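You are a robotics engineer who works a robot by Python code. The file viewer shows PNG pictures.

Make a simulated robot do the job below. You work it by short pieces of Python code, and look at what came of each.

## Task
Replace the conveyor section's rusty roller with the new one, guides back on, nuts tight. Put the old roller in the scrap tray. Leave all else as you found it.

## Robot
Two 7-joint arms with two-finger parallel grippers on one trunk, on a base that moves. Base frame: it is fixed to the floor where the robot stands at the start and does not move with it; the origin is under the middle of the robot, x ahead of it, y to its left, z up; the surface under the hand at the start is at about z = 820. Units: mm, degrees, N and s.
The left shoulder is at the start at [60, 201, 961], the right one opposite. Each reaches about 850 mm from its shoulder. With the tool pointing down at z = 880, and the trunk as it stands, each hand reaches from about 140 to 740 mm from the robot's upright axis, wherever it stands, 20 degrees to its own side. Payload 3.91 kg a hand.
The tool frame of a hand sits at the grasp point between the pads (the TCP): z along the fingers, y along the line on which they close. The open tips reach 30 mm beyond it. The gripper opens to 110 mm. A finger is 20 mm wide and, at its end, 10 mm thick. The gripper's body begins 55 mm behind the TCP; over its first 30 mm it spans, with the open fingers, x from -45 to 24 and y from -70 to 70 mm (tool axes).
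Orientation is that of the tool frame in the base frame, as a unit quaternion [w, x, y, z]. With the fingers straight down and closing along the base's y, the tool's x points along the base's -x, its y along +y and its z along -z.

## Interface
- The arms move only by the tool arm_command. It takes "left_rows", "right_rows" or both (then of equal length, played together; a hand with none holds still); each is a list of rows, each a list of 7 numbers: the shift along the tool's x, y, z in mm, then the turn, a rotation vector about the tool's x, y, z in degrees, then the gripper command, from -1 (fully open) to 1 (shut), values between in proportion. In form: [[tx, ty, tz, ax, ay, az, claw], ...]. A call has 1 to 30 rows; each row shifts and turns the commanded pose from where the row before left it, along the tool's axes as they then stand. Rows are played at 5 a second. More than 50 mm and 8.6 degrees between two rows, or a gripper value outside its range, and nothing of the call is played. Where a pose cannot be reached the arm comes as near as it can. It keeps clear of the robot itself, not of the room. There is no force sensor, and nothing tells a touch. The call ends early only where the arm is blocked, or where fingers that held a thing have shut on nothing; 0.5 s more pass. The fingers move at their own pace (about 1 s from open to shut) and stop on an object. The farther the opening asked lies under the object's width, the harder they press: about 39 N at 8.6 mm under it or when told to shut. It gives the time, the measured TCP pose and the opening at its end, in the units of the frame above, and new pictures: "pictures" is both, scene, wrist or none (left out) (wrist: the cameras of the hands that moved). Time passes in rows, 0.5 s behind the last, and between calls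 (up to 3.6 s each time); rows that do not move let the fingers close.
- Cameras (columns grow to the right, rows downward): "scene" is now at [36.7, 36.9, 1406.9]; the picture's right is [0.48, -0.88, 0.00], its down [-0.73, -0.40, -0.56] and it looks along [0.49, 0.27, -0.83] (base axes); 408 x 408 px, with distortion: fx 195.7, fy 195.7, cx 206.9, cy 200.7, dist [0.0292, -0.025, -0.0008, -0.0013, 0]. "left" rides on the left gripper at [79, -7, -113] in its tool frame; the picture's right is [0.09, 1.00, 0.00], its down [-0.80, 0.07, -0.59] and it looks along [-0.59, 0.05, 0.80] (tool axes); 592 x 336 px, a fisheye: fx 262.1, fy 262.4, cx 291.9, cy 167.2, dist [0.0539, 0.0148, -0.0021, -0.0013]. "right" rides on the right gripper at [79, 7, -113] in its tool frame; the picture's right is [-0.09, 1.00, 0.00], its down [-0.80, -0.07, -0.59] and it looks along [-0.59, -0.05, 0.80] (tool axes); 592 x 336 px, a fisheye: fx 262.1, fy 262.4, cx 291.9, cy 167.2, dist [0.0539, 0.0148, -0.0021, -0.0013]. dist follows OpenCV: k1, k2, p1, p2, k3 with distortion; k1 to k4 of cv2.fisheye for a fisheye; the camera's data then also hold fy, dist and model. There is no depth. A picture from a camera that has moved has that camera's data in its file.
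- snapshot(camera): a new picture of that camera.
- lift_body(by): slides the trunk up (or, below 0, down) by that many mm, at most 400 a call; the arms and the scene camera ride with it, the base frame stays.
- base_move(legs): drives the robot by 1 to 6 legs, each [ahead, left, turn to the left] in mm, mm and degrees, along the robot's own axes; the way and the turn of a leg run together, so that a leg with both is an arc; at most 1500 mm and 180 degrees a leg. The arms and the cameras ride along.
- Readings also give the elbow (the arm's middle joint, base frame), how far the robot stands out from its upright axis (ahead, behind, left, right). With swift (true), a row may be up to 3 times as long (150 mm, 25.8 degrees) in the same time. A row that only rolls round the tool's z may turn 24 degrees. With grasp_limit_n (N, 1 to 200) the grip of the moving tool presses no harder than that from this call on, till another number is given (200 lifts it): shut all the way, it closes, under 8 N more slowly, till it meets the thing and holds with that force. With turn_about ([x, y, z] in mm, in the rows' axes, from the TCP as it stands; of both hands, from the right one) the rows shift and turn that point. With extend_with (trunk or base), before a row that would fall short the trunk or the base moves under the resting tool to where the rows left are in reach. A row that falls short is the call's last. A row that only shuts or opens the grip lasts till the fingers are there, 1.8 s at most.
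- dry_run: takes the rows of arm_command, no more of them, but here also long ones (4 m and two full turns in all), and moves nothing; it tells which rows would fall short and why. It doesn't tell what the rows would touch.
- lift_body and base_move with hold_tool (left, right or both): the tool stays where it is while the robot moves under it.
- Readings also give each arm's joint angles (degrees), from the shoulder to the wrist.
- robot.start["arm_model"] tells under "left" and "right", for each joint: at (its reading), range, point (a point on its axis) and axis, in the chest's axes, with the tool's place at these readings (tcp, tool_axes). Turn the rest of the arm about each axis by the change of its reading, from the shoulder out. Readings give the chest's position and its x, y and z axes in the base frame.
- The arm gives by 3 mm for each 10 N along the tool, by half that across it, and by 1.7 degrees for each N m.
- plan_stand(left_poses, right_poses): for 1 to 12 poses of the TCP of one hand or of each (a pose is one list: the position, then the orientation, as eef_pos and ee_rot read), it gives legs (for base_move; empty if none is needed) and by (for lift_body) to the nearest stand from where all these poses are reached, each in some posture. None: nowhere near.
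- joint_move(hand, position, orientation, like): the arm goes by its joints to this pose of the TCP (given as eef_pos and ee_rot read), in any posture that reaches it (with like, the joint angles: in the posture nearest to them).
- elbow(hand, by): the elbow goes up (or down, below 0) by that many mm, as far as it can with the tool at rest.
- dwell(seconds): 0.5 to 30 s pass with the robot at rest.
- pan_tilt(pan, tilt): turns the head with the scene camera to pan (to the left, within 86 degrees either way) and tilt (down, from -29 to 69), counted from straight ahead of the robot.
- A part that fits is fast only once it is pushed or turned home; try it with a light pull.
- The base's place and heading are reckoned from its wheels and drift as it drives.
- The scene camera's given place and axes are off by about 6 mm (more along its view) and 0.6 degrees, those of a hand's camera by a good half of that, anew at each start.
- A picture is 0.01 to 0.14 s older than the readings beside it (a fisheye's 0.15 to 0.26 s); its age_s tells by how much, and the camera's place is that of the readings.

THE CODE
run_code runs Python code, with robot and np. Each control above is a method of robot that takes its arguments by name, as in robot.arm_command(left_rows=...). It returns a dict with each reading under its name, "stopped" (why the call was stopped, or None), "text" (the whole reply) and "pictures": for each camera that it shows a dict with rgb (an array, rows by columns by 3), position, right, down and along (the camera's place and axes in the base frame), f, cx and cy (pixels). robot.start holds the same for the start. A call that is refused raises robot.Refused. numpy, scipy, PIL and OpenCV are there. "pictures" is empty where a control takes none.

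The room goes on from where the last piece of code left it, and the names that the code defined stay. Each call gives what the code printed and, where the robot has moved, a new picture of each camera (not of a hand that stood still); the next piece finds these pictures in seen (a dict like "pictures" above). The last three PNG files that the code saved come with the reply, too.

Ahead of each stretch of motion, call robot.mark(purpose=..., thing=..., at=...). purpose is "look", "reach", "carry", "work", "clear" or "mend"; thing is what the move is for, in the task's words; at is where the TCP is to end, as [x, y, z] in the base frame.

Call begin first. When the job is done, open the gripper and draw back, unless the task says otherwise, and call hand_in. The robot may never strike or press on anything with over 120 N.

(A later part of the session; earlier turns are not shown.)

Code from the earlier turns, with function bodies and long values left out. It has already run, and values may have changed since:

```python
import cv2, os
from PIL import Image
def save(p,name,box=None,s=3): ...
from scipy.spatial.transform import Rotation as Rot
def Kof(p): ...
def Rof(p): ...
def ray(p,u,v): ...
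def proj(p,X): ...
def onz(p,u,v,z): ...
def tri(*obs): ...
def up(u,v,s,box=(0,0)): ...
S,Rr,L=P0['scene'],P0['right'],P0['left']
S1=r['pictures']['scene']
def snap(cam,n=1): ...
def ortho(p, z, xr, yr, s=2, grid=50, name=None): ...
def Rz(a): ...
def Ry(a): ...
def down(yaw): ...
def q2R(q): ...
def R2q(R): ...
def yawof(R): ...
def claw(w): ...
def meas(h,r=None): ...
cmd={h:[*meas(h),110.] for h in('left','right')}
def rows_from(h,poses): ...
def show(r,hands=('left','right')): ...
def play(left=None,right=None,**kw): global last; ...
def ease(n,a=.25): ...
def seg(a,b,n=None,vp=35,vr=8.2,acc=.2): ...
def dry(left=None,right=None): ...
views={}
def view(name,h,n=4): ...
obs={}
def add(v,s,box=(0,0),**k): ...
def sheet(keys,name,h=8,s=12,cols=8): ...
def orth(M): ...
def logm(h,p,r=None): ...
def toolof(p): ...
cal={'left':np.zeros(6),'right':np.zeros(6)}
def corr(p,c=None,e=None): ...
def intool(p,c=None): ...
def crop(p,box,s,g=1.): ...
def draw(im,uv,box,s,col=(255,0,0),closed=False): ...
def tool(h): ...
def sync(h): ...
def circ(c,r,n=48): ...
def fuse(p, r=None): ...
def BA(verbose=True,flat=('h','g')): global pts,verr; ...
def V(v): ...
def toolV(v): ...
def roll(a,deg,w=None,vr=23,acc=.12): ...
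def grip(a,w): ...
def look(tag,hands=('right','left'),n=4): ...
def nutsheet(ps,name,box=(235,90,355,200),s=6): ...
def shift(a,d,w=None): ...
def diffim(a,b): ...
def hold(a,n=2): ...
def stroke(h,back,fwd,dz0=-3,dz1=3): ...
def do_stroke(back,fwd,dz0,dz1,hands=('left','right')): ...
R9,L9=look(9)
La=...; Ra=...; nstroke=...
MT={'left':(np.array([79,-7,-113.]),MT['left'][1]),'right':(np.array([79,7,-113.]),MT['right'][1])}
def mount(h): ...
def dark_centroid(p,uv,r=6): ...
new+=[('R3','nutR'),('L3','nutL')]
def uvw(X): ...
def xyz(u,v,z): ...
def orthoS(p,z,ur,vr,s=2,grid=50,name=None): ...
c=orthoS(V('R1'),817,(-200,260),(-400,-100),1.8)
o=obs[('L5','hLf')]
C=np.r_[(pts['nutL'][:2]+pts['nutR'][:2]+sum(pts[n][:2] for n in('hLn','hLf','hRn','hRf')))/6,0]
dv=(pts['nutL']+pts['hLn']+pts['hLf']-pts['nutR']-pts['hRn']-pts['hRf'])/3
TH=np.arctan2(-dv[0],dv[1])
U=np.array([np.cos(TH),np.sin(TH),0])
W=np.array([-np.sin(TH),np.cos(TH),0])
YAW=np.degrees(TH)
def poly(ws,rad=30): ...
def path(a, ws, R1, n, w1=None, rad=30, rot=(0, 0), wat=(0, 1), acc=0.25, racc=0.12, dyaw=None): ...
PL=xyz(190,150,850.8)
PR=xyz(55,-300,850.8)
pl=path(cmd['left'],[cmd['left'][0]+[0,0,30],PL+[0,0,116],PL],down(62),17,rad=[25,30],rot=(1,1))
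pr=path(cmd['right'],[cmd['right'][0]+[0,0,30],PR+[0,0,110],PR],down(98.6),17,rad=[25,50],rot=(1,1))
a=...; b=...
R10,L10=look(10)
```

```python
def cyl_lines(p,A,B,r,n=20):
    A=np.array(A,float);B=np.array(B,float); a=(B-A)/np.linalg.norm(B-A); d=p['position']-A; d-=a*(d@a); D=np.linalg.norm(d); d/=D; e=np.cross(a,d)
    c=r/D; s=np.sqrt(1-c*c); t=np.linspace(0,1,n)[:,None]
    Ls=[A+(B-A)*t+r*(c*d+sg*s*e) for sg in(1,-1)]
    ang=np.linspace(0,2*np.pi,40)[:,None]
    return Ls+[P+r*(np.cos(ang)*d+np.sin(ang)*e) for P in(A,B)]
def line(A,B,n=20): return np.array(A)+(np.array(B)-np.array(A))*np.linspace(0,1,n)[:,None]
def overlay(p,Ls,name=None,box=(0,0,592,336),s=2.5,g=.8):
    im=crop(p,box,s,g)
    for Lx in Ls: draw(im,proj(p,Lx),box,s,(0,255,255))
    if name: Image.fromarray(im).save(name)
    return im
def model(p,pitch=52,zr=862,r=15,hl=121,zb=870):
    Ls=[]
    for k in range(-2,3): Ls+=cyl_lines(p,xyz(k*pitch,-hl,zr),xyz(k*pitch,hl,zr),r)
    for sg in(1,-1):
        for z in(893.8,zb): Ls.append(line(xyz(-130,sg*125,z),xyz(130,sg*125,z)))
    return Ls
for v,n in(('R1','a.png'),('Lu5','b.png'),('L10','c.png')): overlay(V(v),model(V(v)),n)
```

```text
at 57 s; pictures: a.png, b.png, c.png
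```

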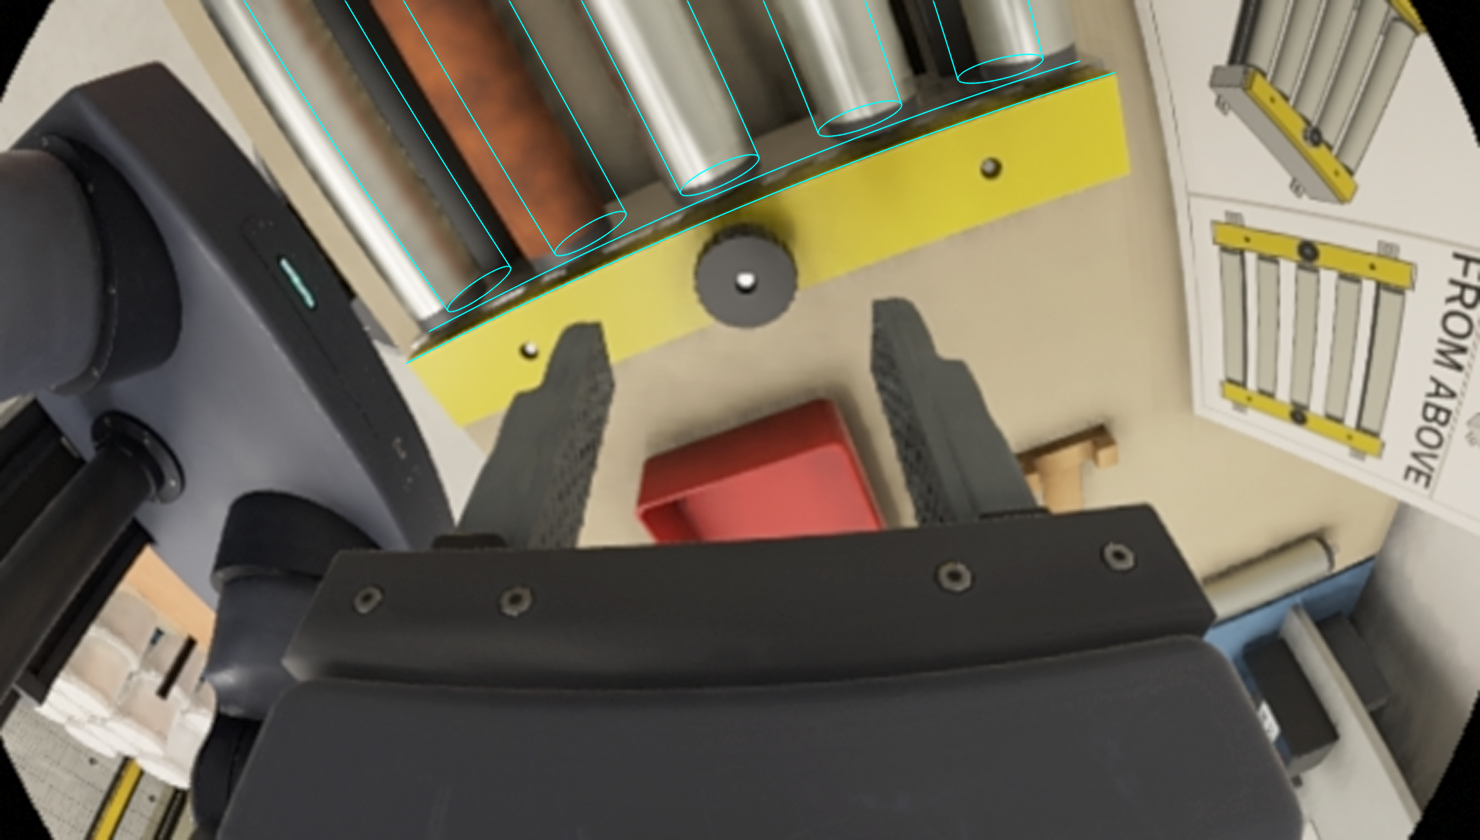

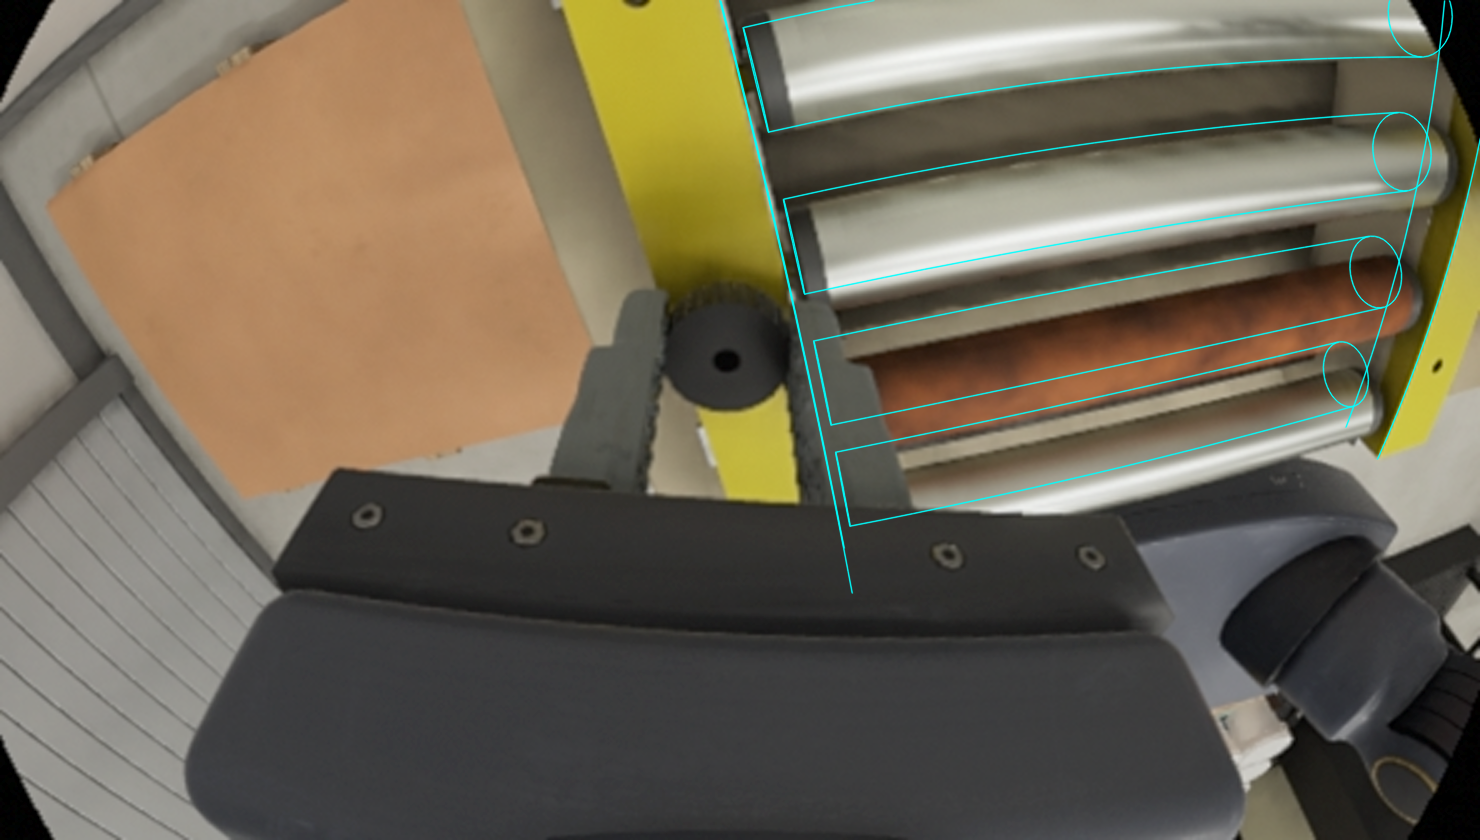

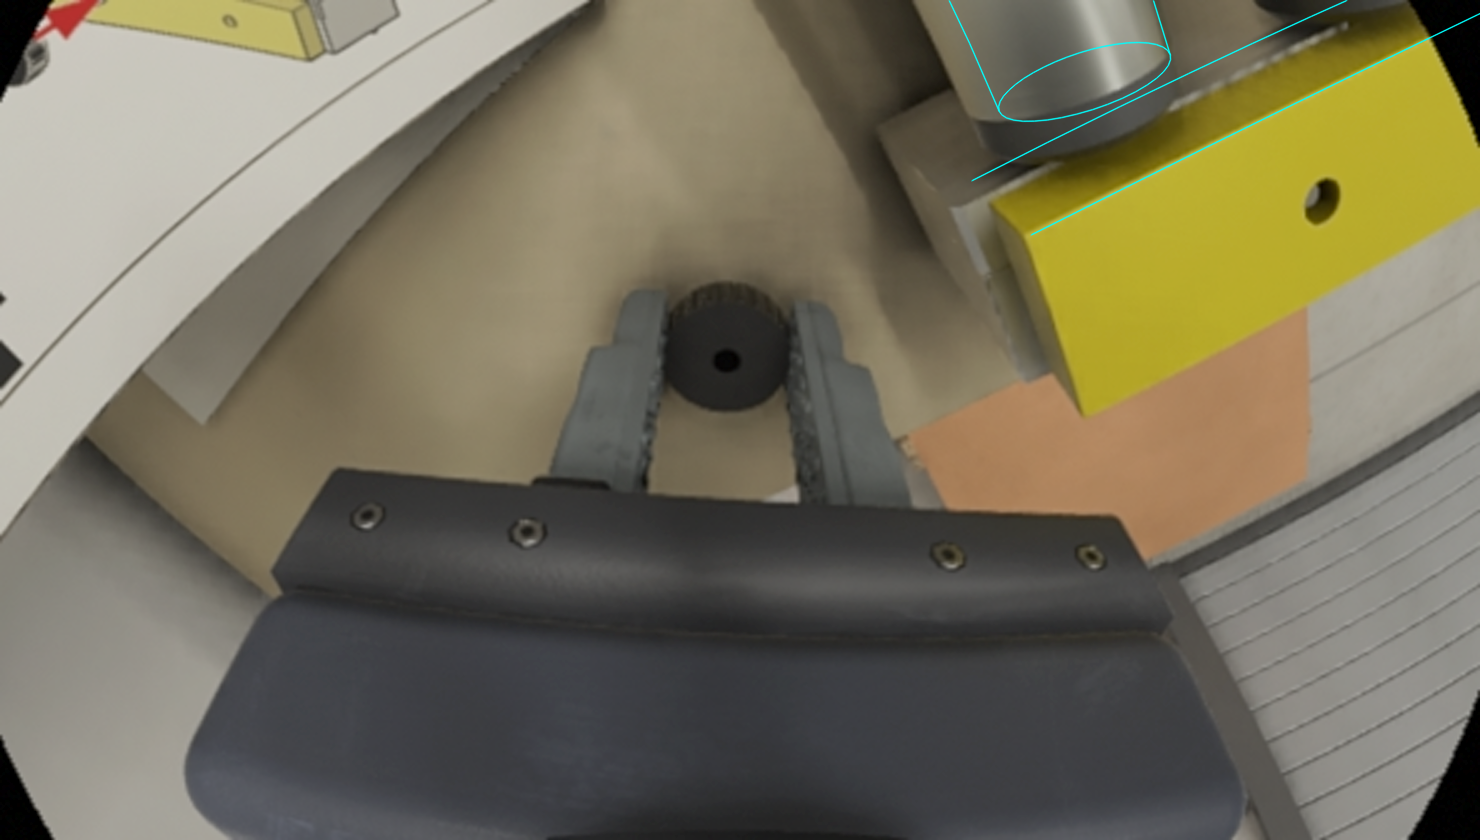

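```python
add('L10',2.5,hLf=(1322.5,201),gLfi=(1027,236),gLfo=(1086,417))
BA(False)
o,d=ray(V('L10'),*up(992,203,2.5)); g=pts['gLfi']; t=((g-o)[:2]@d[:2])/(d[:2]@d[:2]); print('guide bottom',uvw(o+t*d),uvw(g))
for v,n in(('R0','a.png'),('Lu5','b.png'),('R2','c.png')): overlay(V(v),model(V(v),55,871.5,15,122,879),n)
```

```text
guide bottom [129.55 125.18 880.08] [129.6  125.2  893.31]
at 57 s; pictures: a.png, b.png, c.png
```

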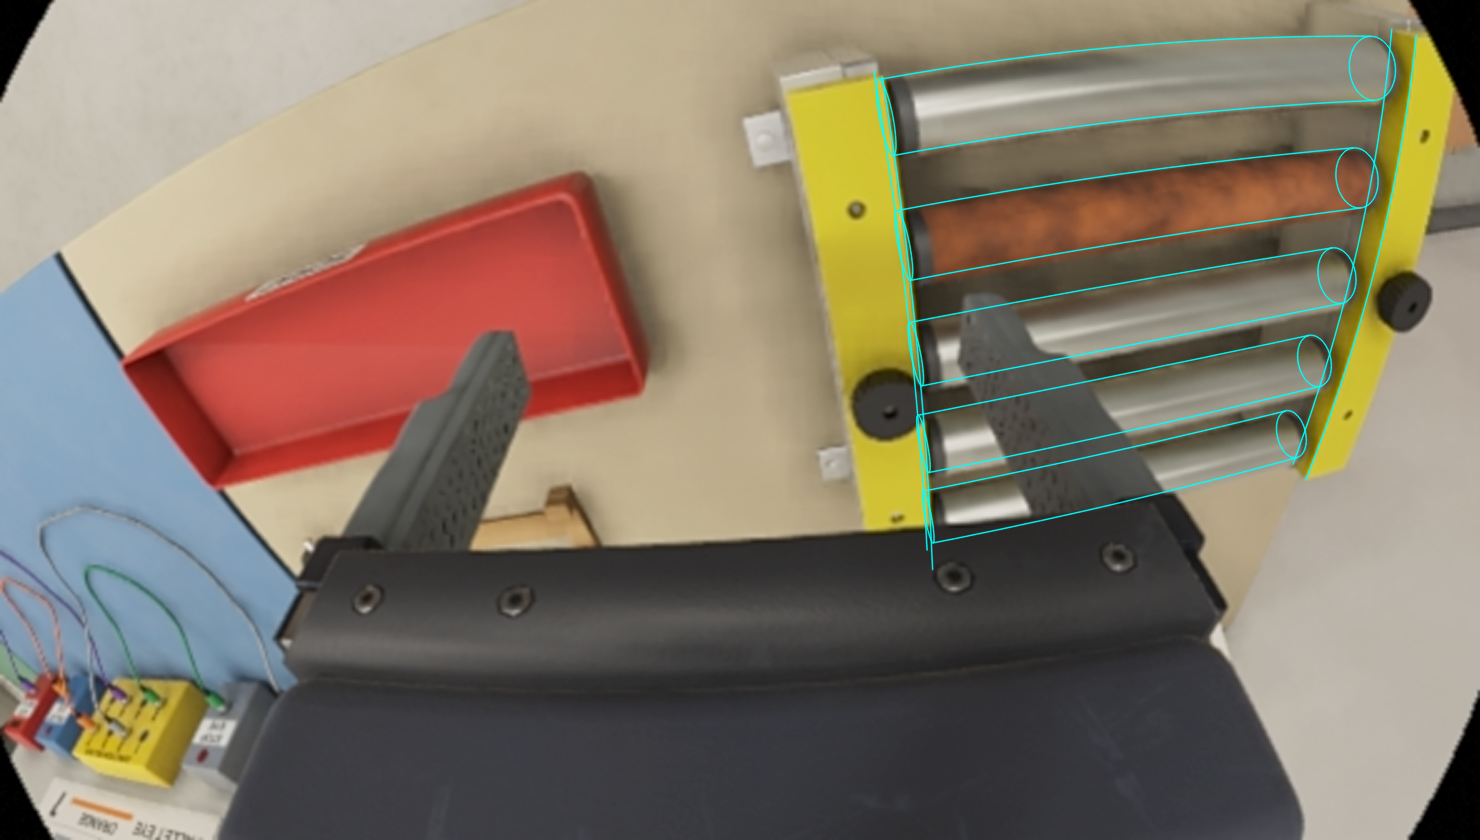

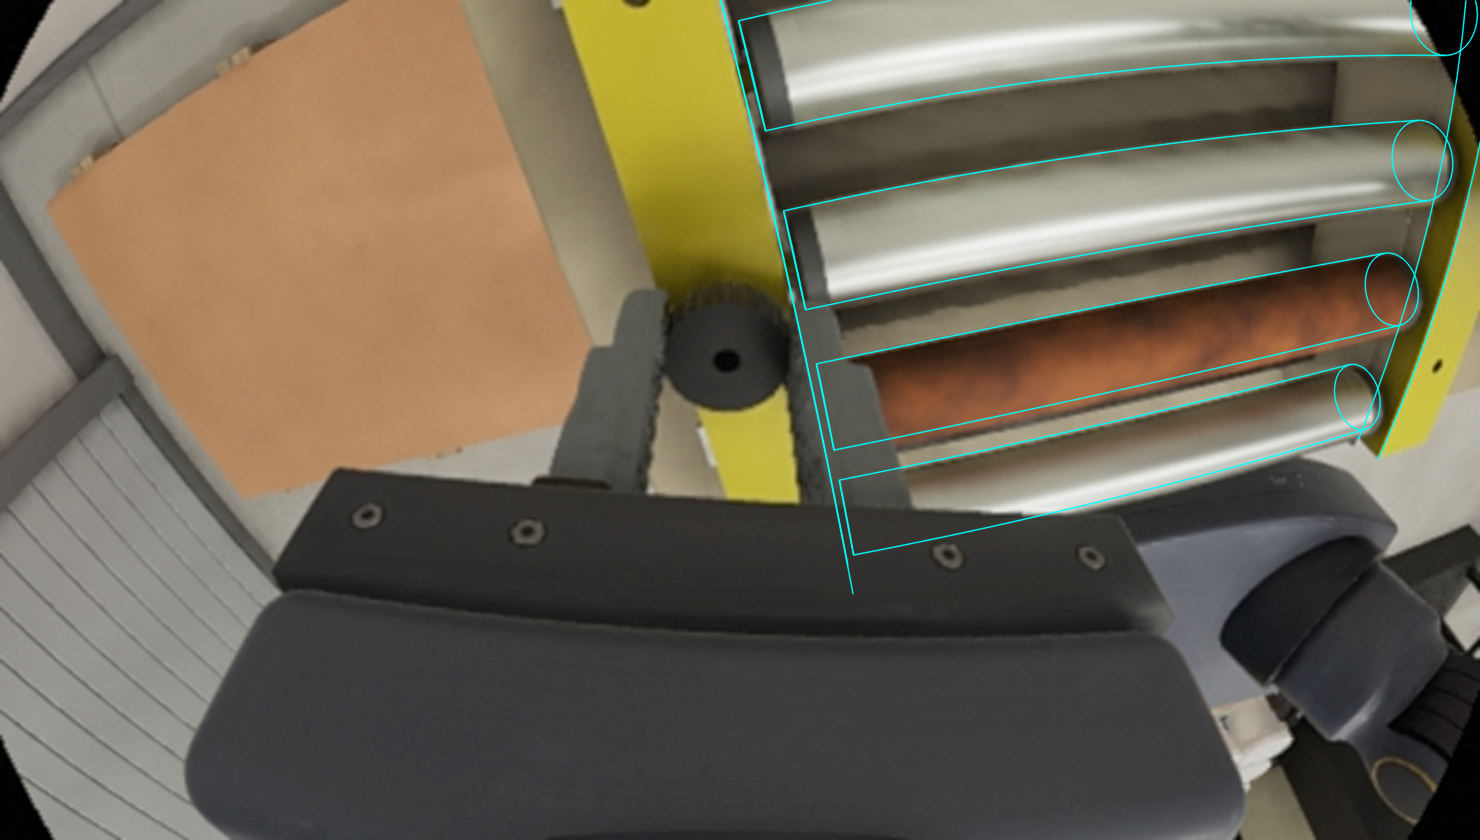

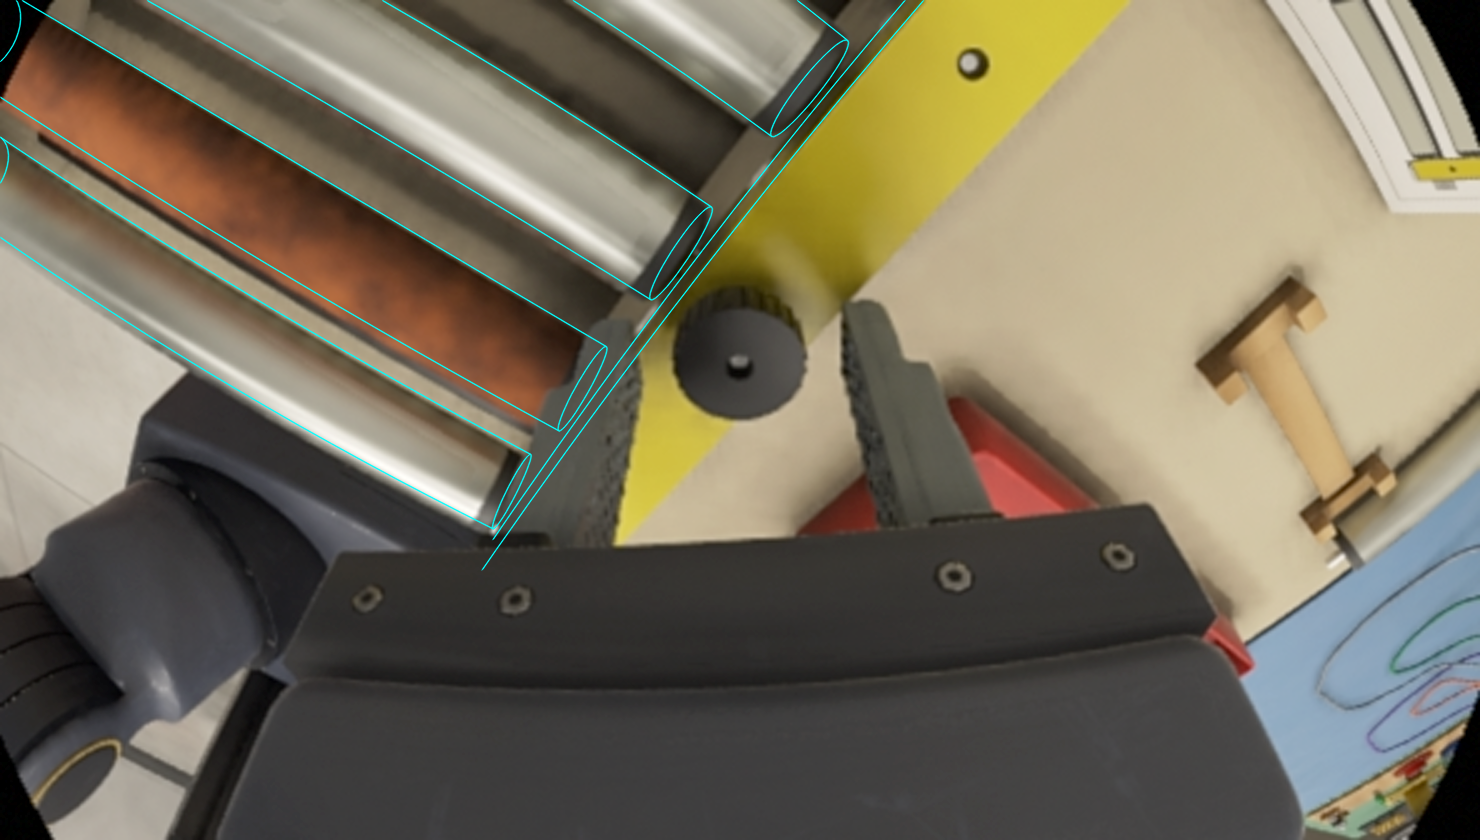

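```python
PARK={h:(cmd[h][0]+[0,0,2.3],cmd[h][1].copy()) for h in cmd}
robot.mark(purpose='clear',thing='both guide nuts',at=PARK['right'][0].tolist())
a={h:[(PARK[h][0]-[0,0,.5],PARK[h][1],0)] for h in cmd}
for h in a: a[h]+=grip(a[h][-1],50)
r=play(**a)
R11,L11=look(11,n=1)
GL=xyz(-25,142,912.8)-[.5,0,0];GR=xyz(-25,-142,912.8)-[1,0,0]
pl=path(cmd['left'],[PL+[0,0,112],GL+[0,0,48],GL],down(YAW),15,w1=56,rad=[30,30],rot=(2,1))
pr=path(cmd['right'],[PR+[0,0,108],GR+[0,0,48],GR],down(YAW),15,w1=56,rad=[45,30],rot=(1,1))
for a,b in zip(pl,pr): print(uvw(a[0]),round(yawof(a[1])),uvw(b[0]),round(yawof(b[1])))
dry(pl,pr)
robot.mark(purpose='reach',thing='both guides',at=GR.tolist())
r=play(pl+hold(pl[-1],2),pr)
R12,L12=look(12)
for v,n in(('R12','a.png'),('L12','b.png')): overlay(V(v),model(V(v),55,871,15,121,880)+[circ(pts[k],3.5) for k in('hRn','hLn')],n); print(uvw(views[v]['tool'][0]))
```

```text
t 58.1 stopped: None chest [2.5, 0.9, 960.8] base [1.6, -0.4, -0.1]
left [602.8 367.7 852.5] yaw 61.8 z [0.001, -0.006, -1.0] w 50.3 err [-0.35  0.51 -0.1 ] [-0.35 -0.08 -0.15] J [7.7, 48.5, -10.9, 56.2, -11.6, 70.9, 50.5]
right [536.9 -98.5 851.1] yaw 98.4 z [0.001, 0.004, -1.0] w 50.1 err [-0.67 -0.48 -1.5 ] [ 0.25 -0.06 -0.16] J [-7.1, 45.8, 13.1, 80.8, -31.9, 64.1, -65.1]
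len 352 max step 31.3 mm 5.05 deg
len 305 max step 27.1 mm 7.86 deg
[190.   150.   856.78] 62 [  55.   -300.    856.21] 99
[190.   150.   869.31] 62 [  55.   -300.    867.05] 96
[190.   150.   890.19] 60 [  55.   -300.    885.12] 89
[190.   150.   919.17] 56 [  55.   -300.    910.19] 81
[186.38 149.87 949.94] 50 [  53.13 -296.36  936.77] 73
[159.55 148.88 962.52] 45 [  44.59 -279.66  955.33] 65
[128.25 147.73 962.23] 40 [  32.45 -255.97  959.36] 58
[ 96.95 146.58 961.94] 35 [  20.1  -231.85  959.66] 50
[ 65.64 145.43 961.65] 30 [   7.75 -207.73  959.97] 42
[ 34.34 144.28 961.36] 25 [  -4.61 -183.6   960.27] 34
[  3.04 143.12 961.02] 20 [ -16.94 -159.52  959.71] 26
[-22.31 142.19 949.84] 15 [ -25.45 -142.89  945.21] 18
[-25.49 142.08 929.51] 10 [ -25.99 -141.85  927.25] 11
[-25.49 142.08 916.98] 9 [ -25.99 -141.85  916.41] 9
[-25.49 142.08 912.8 ] 9 [ -25.99 -141.85  912.8 ] 9
every row is in reach
t 61.5 stopped: None chest [1.2, 0.3, 961.0] base [1.6, -0.4, -0.1]
left [392.  327.7 912.7] yaw 8.7 z [0.004, -0.002, -1.0] w 56.0 err [ 0.68  0.84 -0.1 ] [-0.1  -0.24  0.04] J [5.7, 9.8, -6.0, 107.2, -21.4, 60.3, 7.4]
right [432.7  47.1 911.4] yaw 8.5 z [-0.0, 0.004, -1.0] w 56.4 err [-0.95  0.99 -1.4 ] [ 0.23  0.02 -0.18] J [-38.4, 41.2, -1.4, 86.7, -16.3, 65.2, 37.3]
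[ -25.77 -140.03  911.78]
[-24.25 142.94 912.08]
at 62 s; pictures: scene, right, left, a.png, b.png
```

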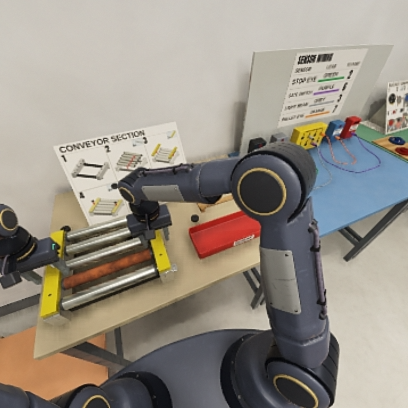

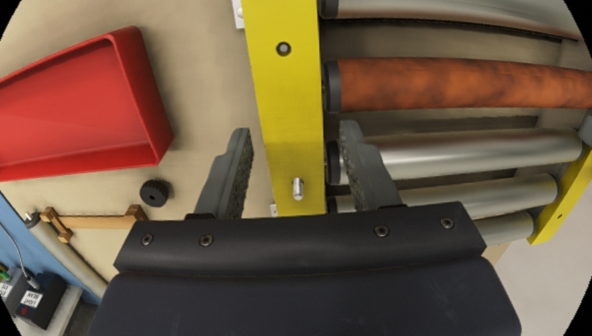

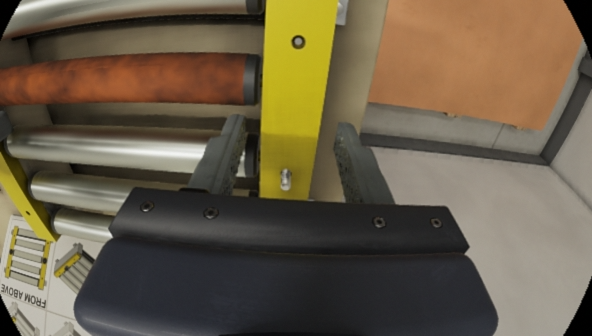

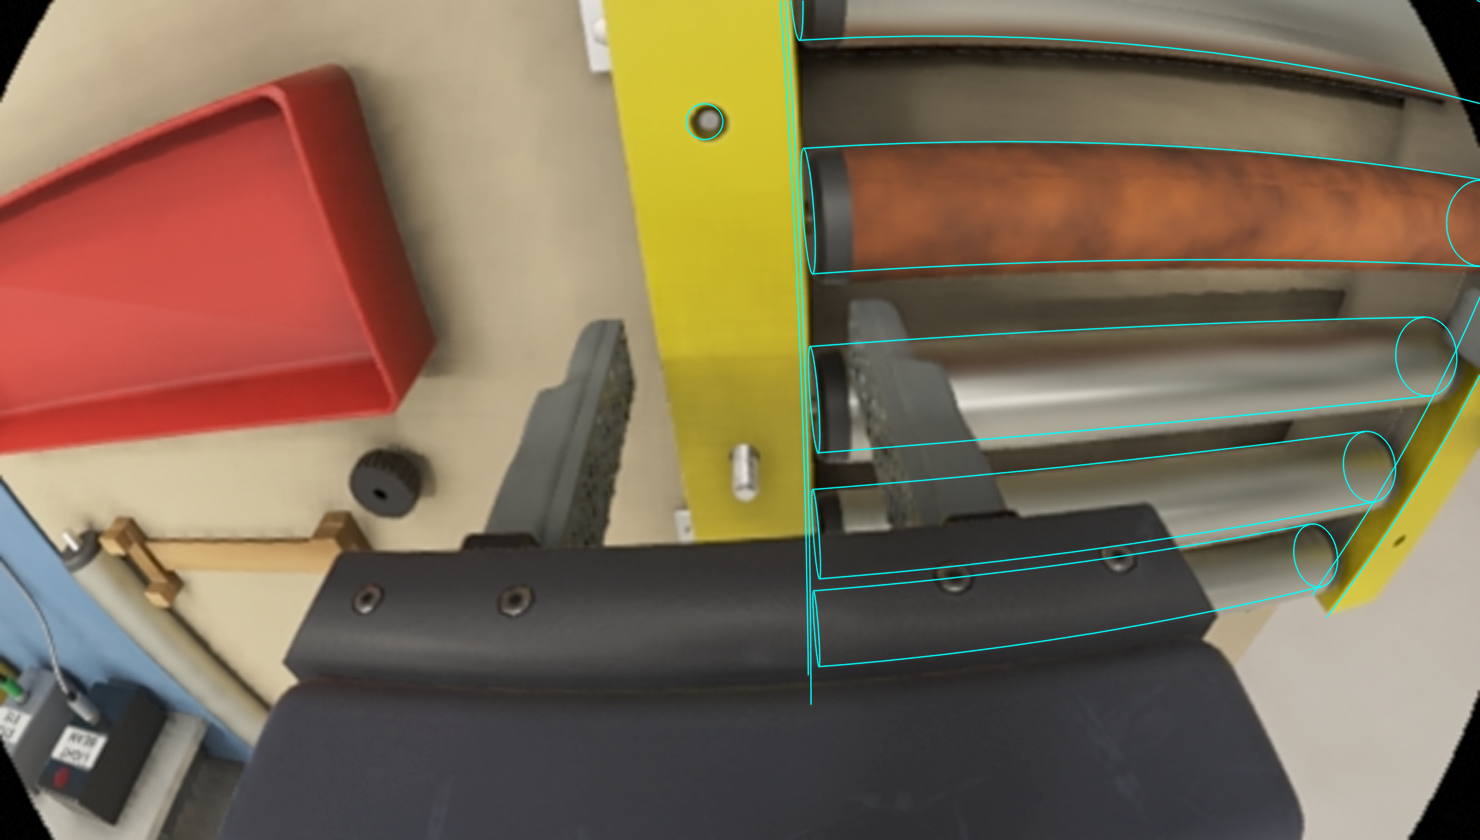

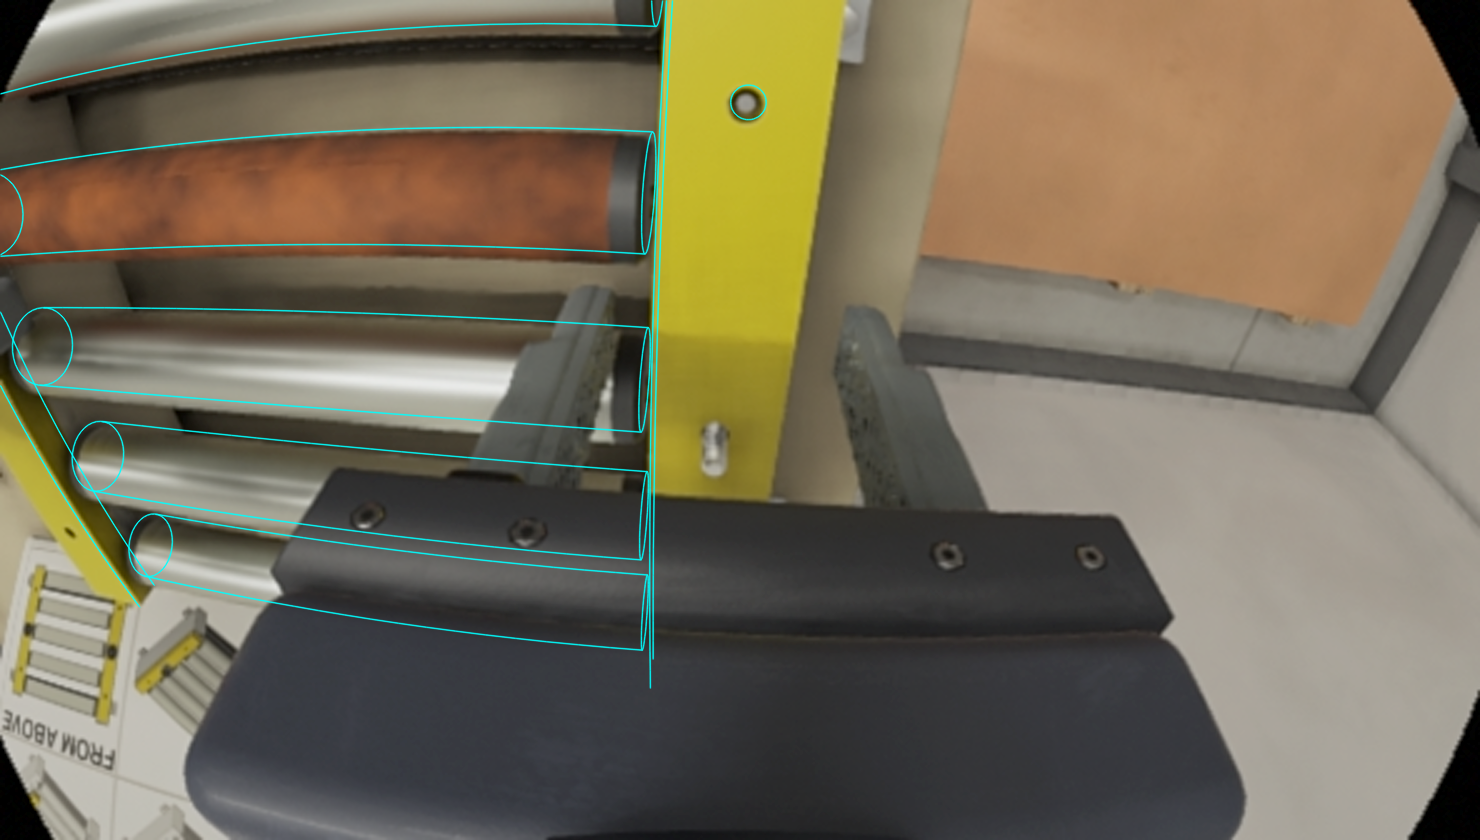

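```python
add('R12',2.5,hRn=(709,122),hLf=(1399,541)); add('L12',2.5,hLn=(746,104),hRf=(70,532.5))
BA(False)
def edge_pts(p,A,B,n=25,hw=5,chan=None):
    # sub-pixel edge points near the projection of the 3D line A-B
    im=p['rgb'].astype(np.float32); g=(im@np.array(chan if chan is not None else [.3,.6,.1],np.float32))
    uv=proj(p,line(A,B,n)); t=np.gradient(uv,axis=0); t/=np.linalg.norm(t,axis=1)[:,None]; nn=np.c_[-t[:,1],t[:,0]]; out=[]
    s=np.arange(-hw,hw+.01,.25)
    for q,m in zip(uv,nn):
        xy=(q+s[:,None]*m).astype(np.float32)
        if xy.min()<1 or xy[:,0].max()>590 or xy[:,1].max()>334: continue
        v=cv2.remap(g,xy[None,:,0],xy[None,:,1],cv2.INTER_CUBIC)[0]; d=np.abs(np.gradient(v)); k=d.argmax(); w=np.clip(d-.5*d[k],0,None)*(np.abs(s-s[k])<2)
        out.append(q+m*(w@s)/w.sum())
    return np.array(out)
def guide_in_tool(p,z=18.3,y0=0,xr=(20,75)):
    q=intool(p); res=[]
    for sg in(-1,1):
        e=edge_pts(q,[xr[0],y0+sg*17,z],[xr[1],y0+sg*17,z],chan=[.5,.5,-1]); X=np.array([onz(q,*uv,z) for uv in e]); res.append(np.polyfit(X[:,0],X[:,1],1))
    res=np.array(res); print('edges slope deg',np.degrees(res[:,0]),'y@0',res[:,1],'mid y@0 %.2f y@55 %.2f'%(res[:,1].mean(),res[:,1].mean()+55*res[:,0].mean()),'width@45 %.2f'%(np.diff(res@[45,1])[0]))
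for v,n,st in(('R12','hRn',(745,459)),('L12','hLn',(715,436))):
    p=views[v]; P,R=toolV(v); z=P[2]-pts[n][2]; print(v,uvw(P),yawof(R),'z',z); q=intool(p)
    print(onz(q,*obs[(v,n)],z),onz(q,*up(*st,2.5),z)); guide_in_tool(p,z,-1)
print(pts['hRn'],cal)
Image.fromarray(np.hstack([crop(R12,(255,25,335,215),7),crop(L12,(255,20,335,210),7)])).save('a.png')
```

```text
R12 [ -25.85 -140.68  912.02] 8.476190476126831 z 18.56844225522036
[56.82 -1.24 18.57] [-27.    -0.95  18.57]
edges slope deg [-0.27 -0.03] y@0 [-18.    15.85] mid y@0 -1.08 y@55 -1.22 width@45 34.04
L12 [-24.49 142.99 912.36] 8.653295440921971 z 18.94178817811826
[58.08 -0.87 18.94] [-25.41  -0.95  18.94]
edges slope deg [-0.01  0.13] y@0 [-17.95  15.96] mid y@0 -1.00 y@55 -0.94 width@45 34.02
[377.59  37.72 893.45] {'left': array([ 0.98,  0.99, -2.87, -0.05, -0.05,  0.22]), 'right': array([-2.03, -3.56,  1.15, -0.26, -0.09,  0.04])}
at 62 s; pictures: a.png
```

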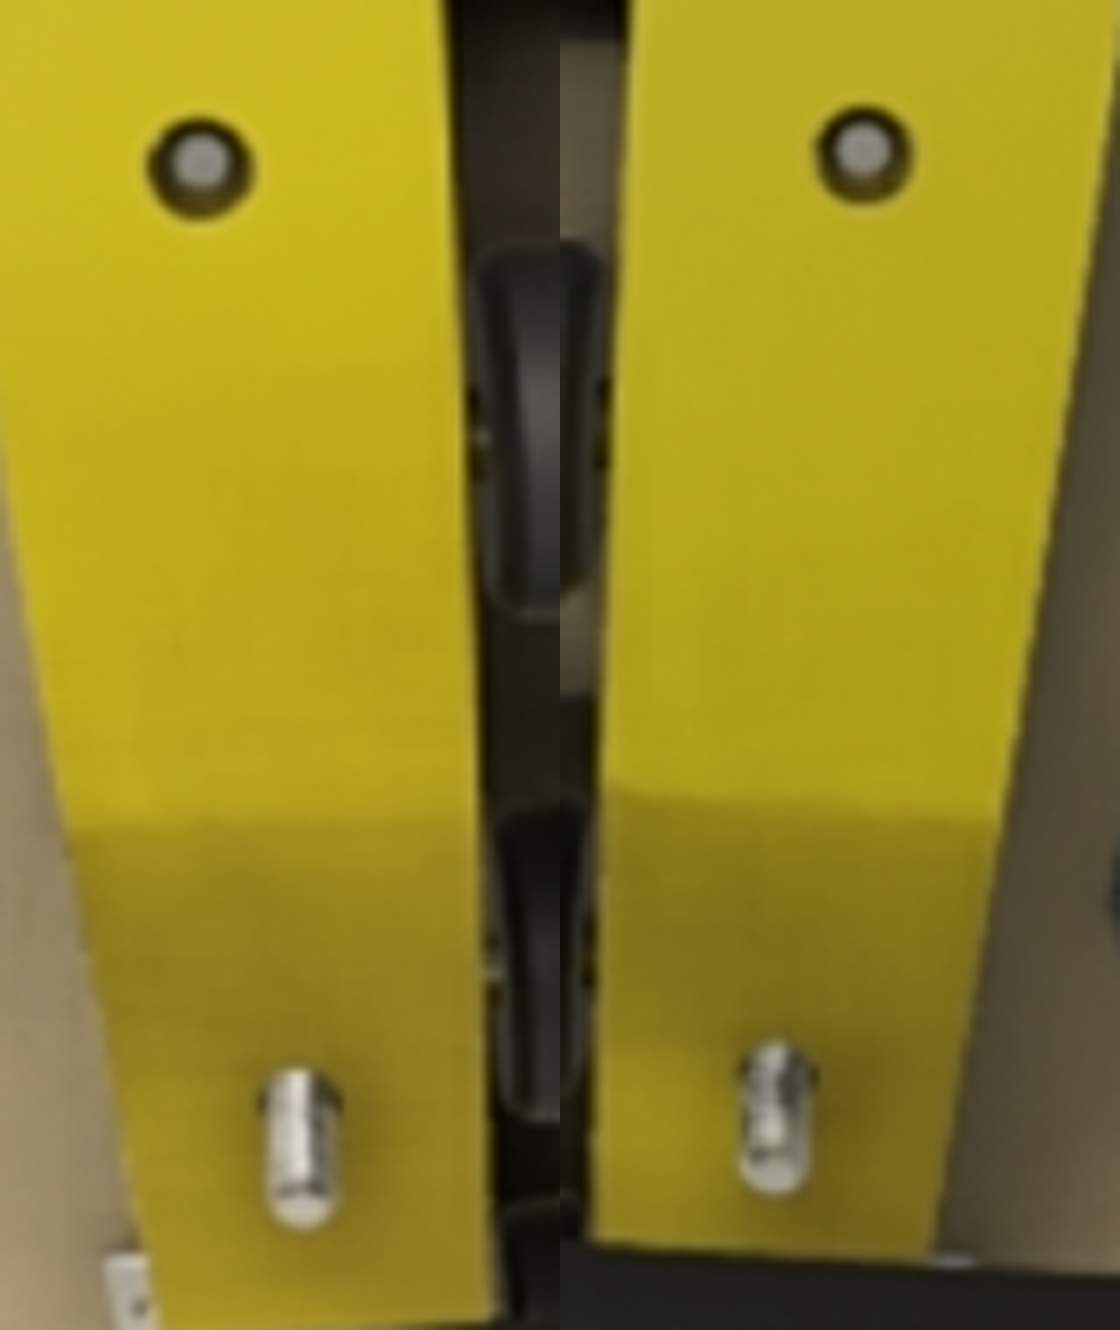

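```python
pl=[(cmd['left'][0]-1.0*W,cmd['left'][1],45)];pl+=grip(pl[-1],0)
pr=[(cmd['right'][0]-1.05*W,Rz(.15)@cmd['right'][1],45)];pr+=grip(pr[-1],0)
robot.mark(purpose='reach',thing='both guides',at=pr[-1][0].tolist())
r=play(pl,pr)
R13,L13=look(13)
GCMD={h:(cmd[h][0].copy(),cmd[h][1].copy()) for h in cmd}
for p in(R13,L13): guide_in_tool(p,18.7,0)
robot.mark(purpose='work',thing='both guides (lift off the pins)',at=(cmd['right'][0]+[0,0,10]).tolist())
P={h:seg(cmd[h],shift(cmd[h],[0,0,10])[0],n=3) for h in cmd}
r=play(**{h:v+hold(v[-1],1) for h,v in P.items()})
R14,L14=look(14)
save(np.vstack([diffim(R13,R14),diffim(L13,L14)]),'b.png',None,2)
```

```text
t 62.9 stopped: None chest [1.2, 0.3, 961.0] base [1.6, -0.4, -0.1]
left [391.8 326.4 913. ] yaw 8.7 z [0.004, -0.002, -1.0] w 33.4 err [0.33 0.53 0.2 ] [-0.1  -0.24  0.04] J [5.6, 9.8, -5.9, 107.3, -21.3, 60.3, 7.5]
right [434.2  45.4 911.9] yaw 8.6 z [-0.002, -0.0, -1.0] w 33.4 err [ 0.39  0.33 -0.9 ] [-0.01  0.11 -0.22] J [-38.3, 41.3, -1.4, 86.6, -16.4, 65.5, 37.2]
edges slope deg [-0.05  0.24] y@0 [-17.16  16.78] mid y@0 -0.19 y@55 -0.10 width@45 34.16
edges slope deg [0.01 0.04] y@0 [-17.07  16.96] mid y@0 -0.06 y@55 -0.04 width@45 34.06
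t 63.9 stopped: None chest [1.3, 0.3, 961.0] base [1.6, -0.4, -0.1]
left [392.4 327.3 923.1] yaw 8.7 z [0.0, -0.004, -1.0] w 33.4 err [0.93 1.43 0.3 ] [-0.23 -0.02  0.04] J [5.2, 9.2, -5.7, 106.3, -21.1, 62.2, 7.4]
right [435.6  45.  920.8] yaw 8.6 z [-0.002, -0.0, -1.0] w 33.4 err [ 1.79 -0.07 -2.  ] [-0.01  0.11 -0.22] J [-38.5, 40.6, -1.3, 85.8, -16.2, 67.0, 37.0]
at 64 s; pictures: scene, right, left, b.png
```

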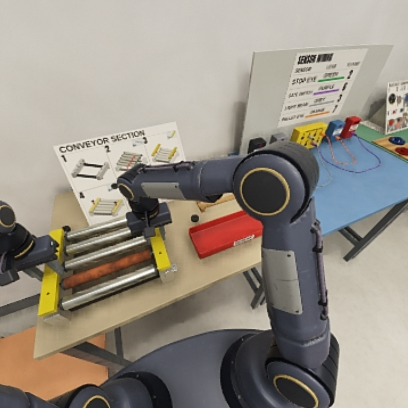

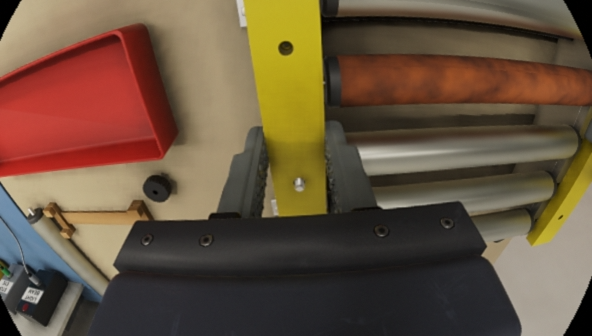

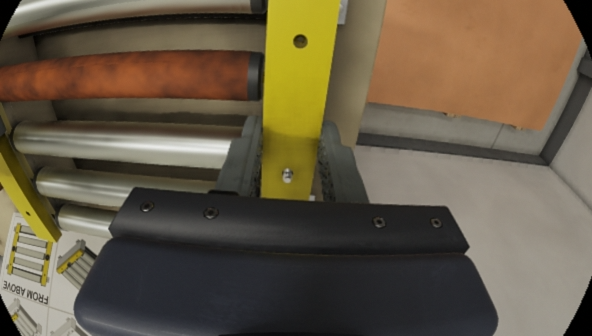

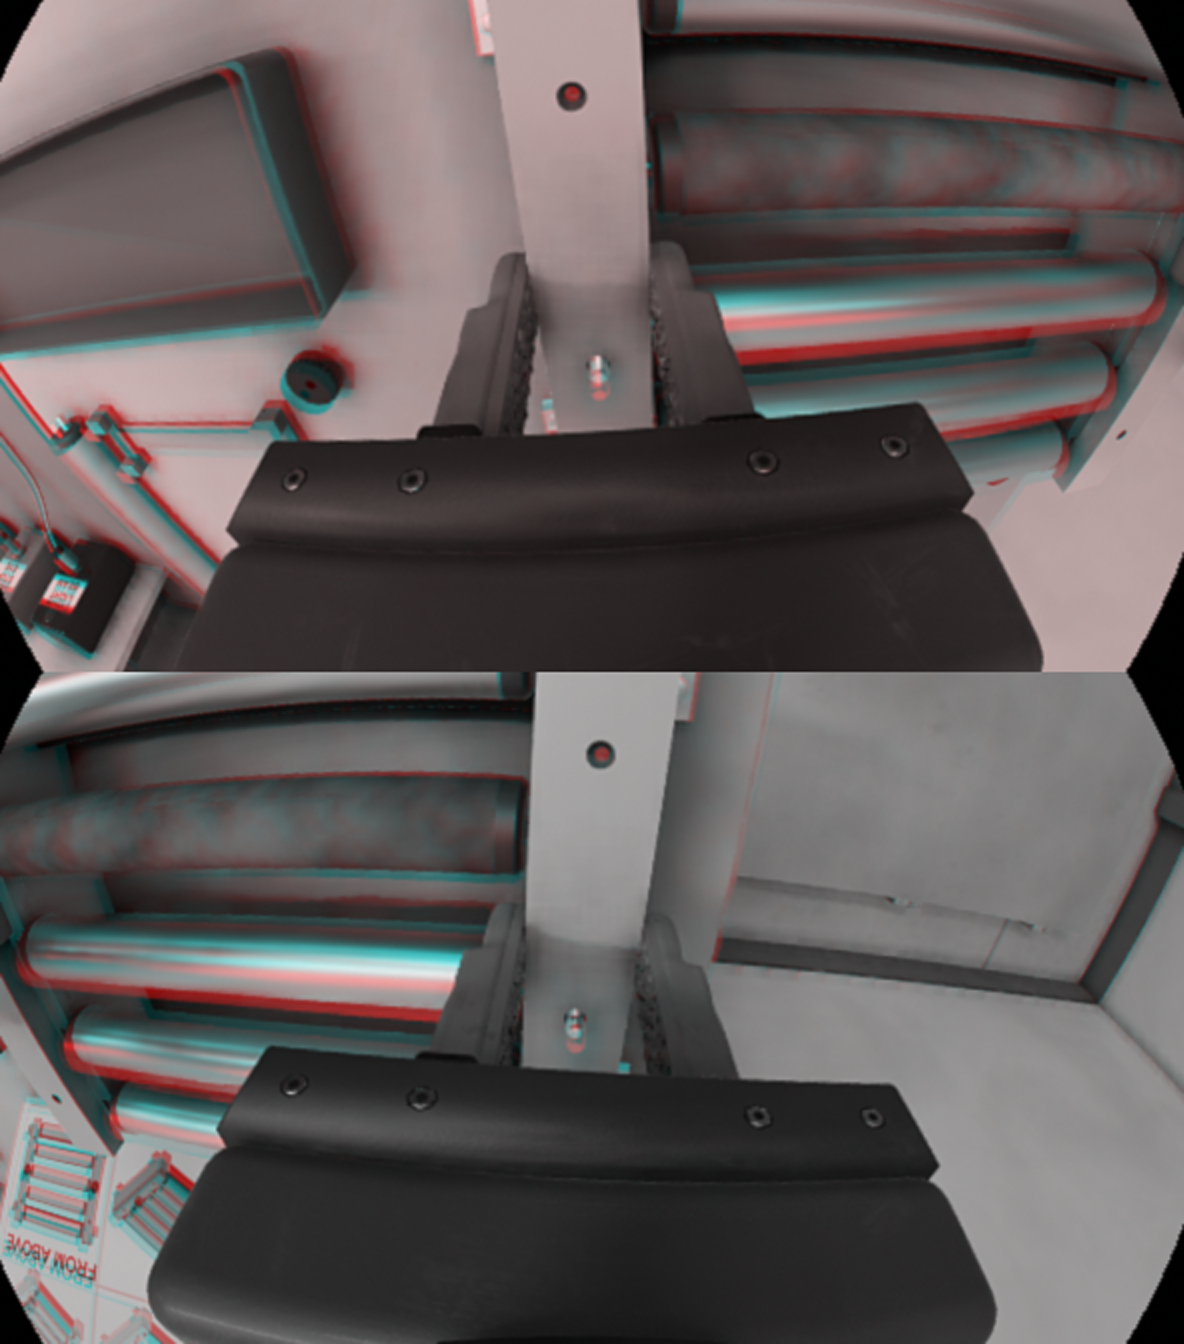

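```python
HL=GCMD['left'][0]+60*W+[0,0,58]; PG=xyz(19,-224,852)
pl=path(cmd['left'],[GCMD['left'][0]+[0,0,54],HL],cmd['left'][1],8,rad=20)
pr=path(cmd['right'],[GCMD['right'][0]+[0,0,54],PG+[0,0,115],PG],cmd['right'][1],14,rad=[20,35])
for b in pr: print(uvw(b[0]))
dry(pl+hold(pl[-1],6),pr)
robot.mark(purpose='carry',thing='both guides (off the section)',at=PG.tolist())
r=play(pl,pr+hold(pr[-1],1))
R15,L15=look(15)
save(R15,'a.png',None,2.5);save(L15,'b.png',None,2.5)
save(L15,'c.png',(170,10,270,190),8)
```

```text
len 97 max step 16.2 mm 0.00 deg
len 231 max step 22.0 mm 0.00 deg
[ -25.99 -142.9   925.94]
[ -25.99 -142.9   935.37]
[ -25.85 -143.15  951.07]
[ -19.64 -154.34  966.07]
[  -9.   -173.52  966.88]
[   1.67 -192.76  966.92]
[  12.   -211.39  962.48]
[  18.22 -222.6   945.35]
[  19.   -224.    923.49]
[  19.   -224.    901.49]
[  19.   -224.    880.28]
[  19.   -224.    864.57]
[  19.   -224.    855.14]
[  19. -224.  852.]
every row is in reach
t 66.9 stopped: None chest [1.1, 0.2, 961.2] base [1.6, -0.4, -0.1]
left [382.8 385.3 970.2] yaw 8.7 z [0.002, -0.004, -1.0] w 33.4 err [ 0.38  0.12 -0.6 ] [-0.22 -0.13  0.04] J [9.3, 5.4, -8.6, 97.8, -19.0, 71.3, -3.9]
right [491.8 -28.3 851.1] yaw 8.6 z [-0.0, 0.002, -1.0] w 33.4 err [ 1.28  0.02 -0.9 ] [ 0.11  0.01 -0.22] J [-27.1, 45.2, -4.1, 86.6, -18.1, 58.0, 26.3]
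at 67 s; pictures: scene, right, left, a.png, b.png, c.png
```

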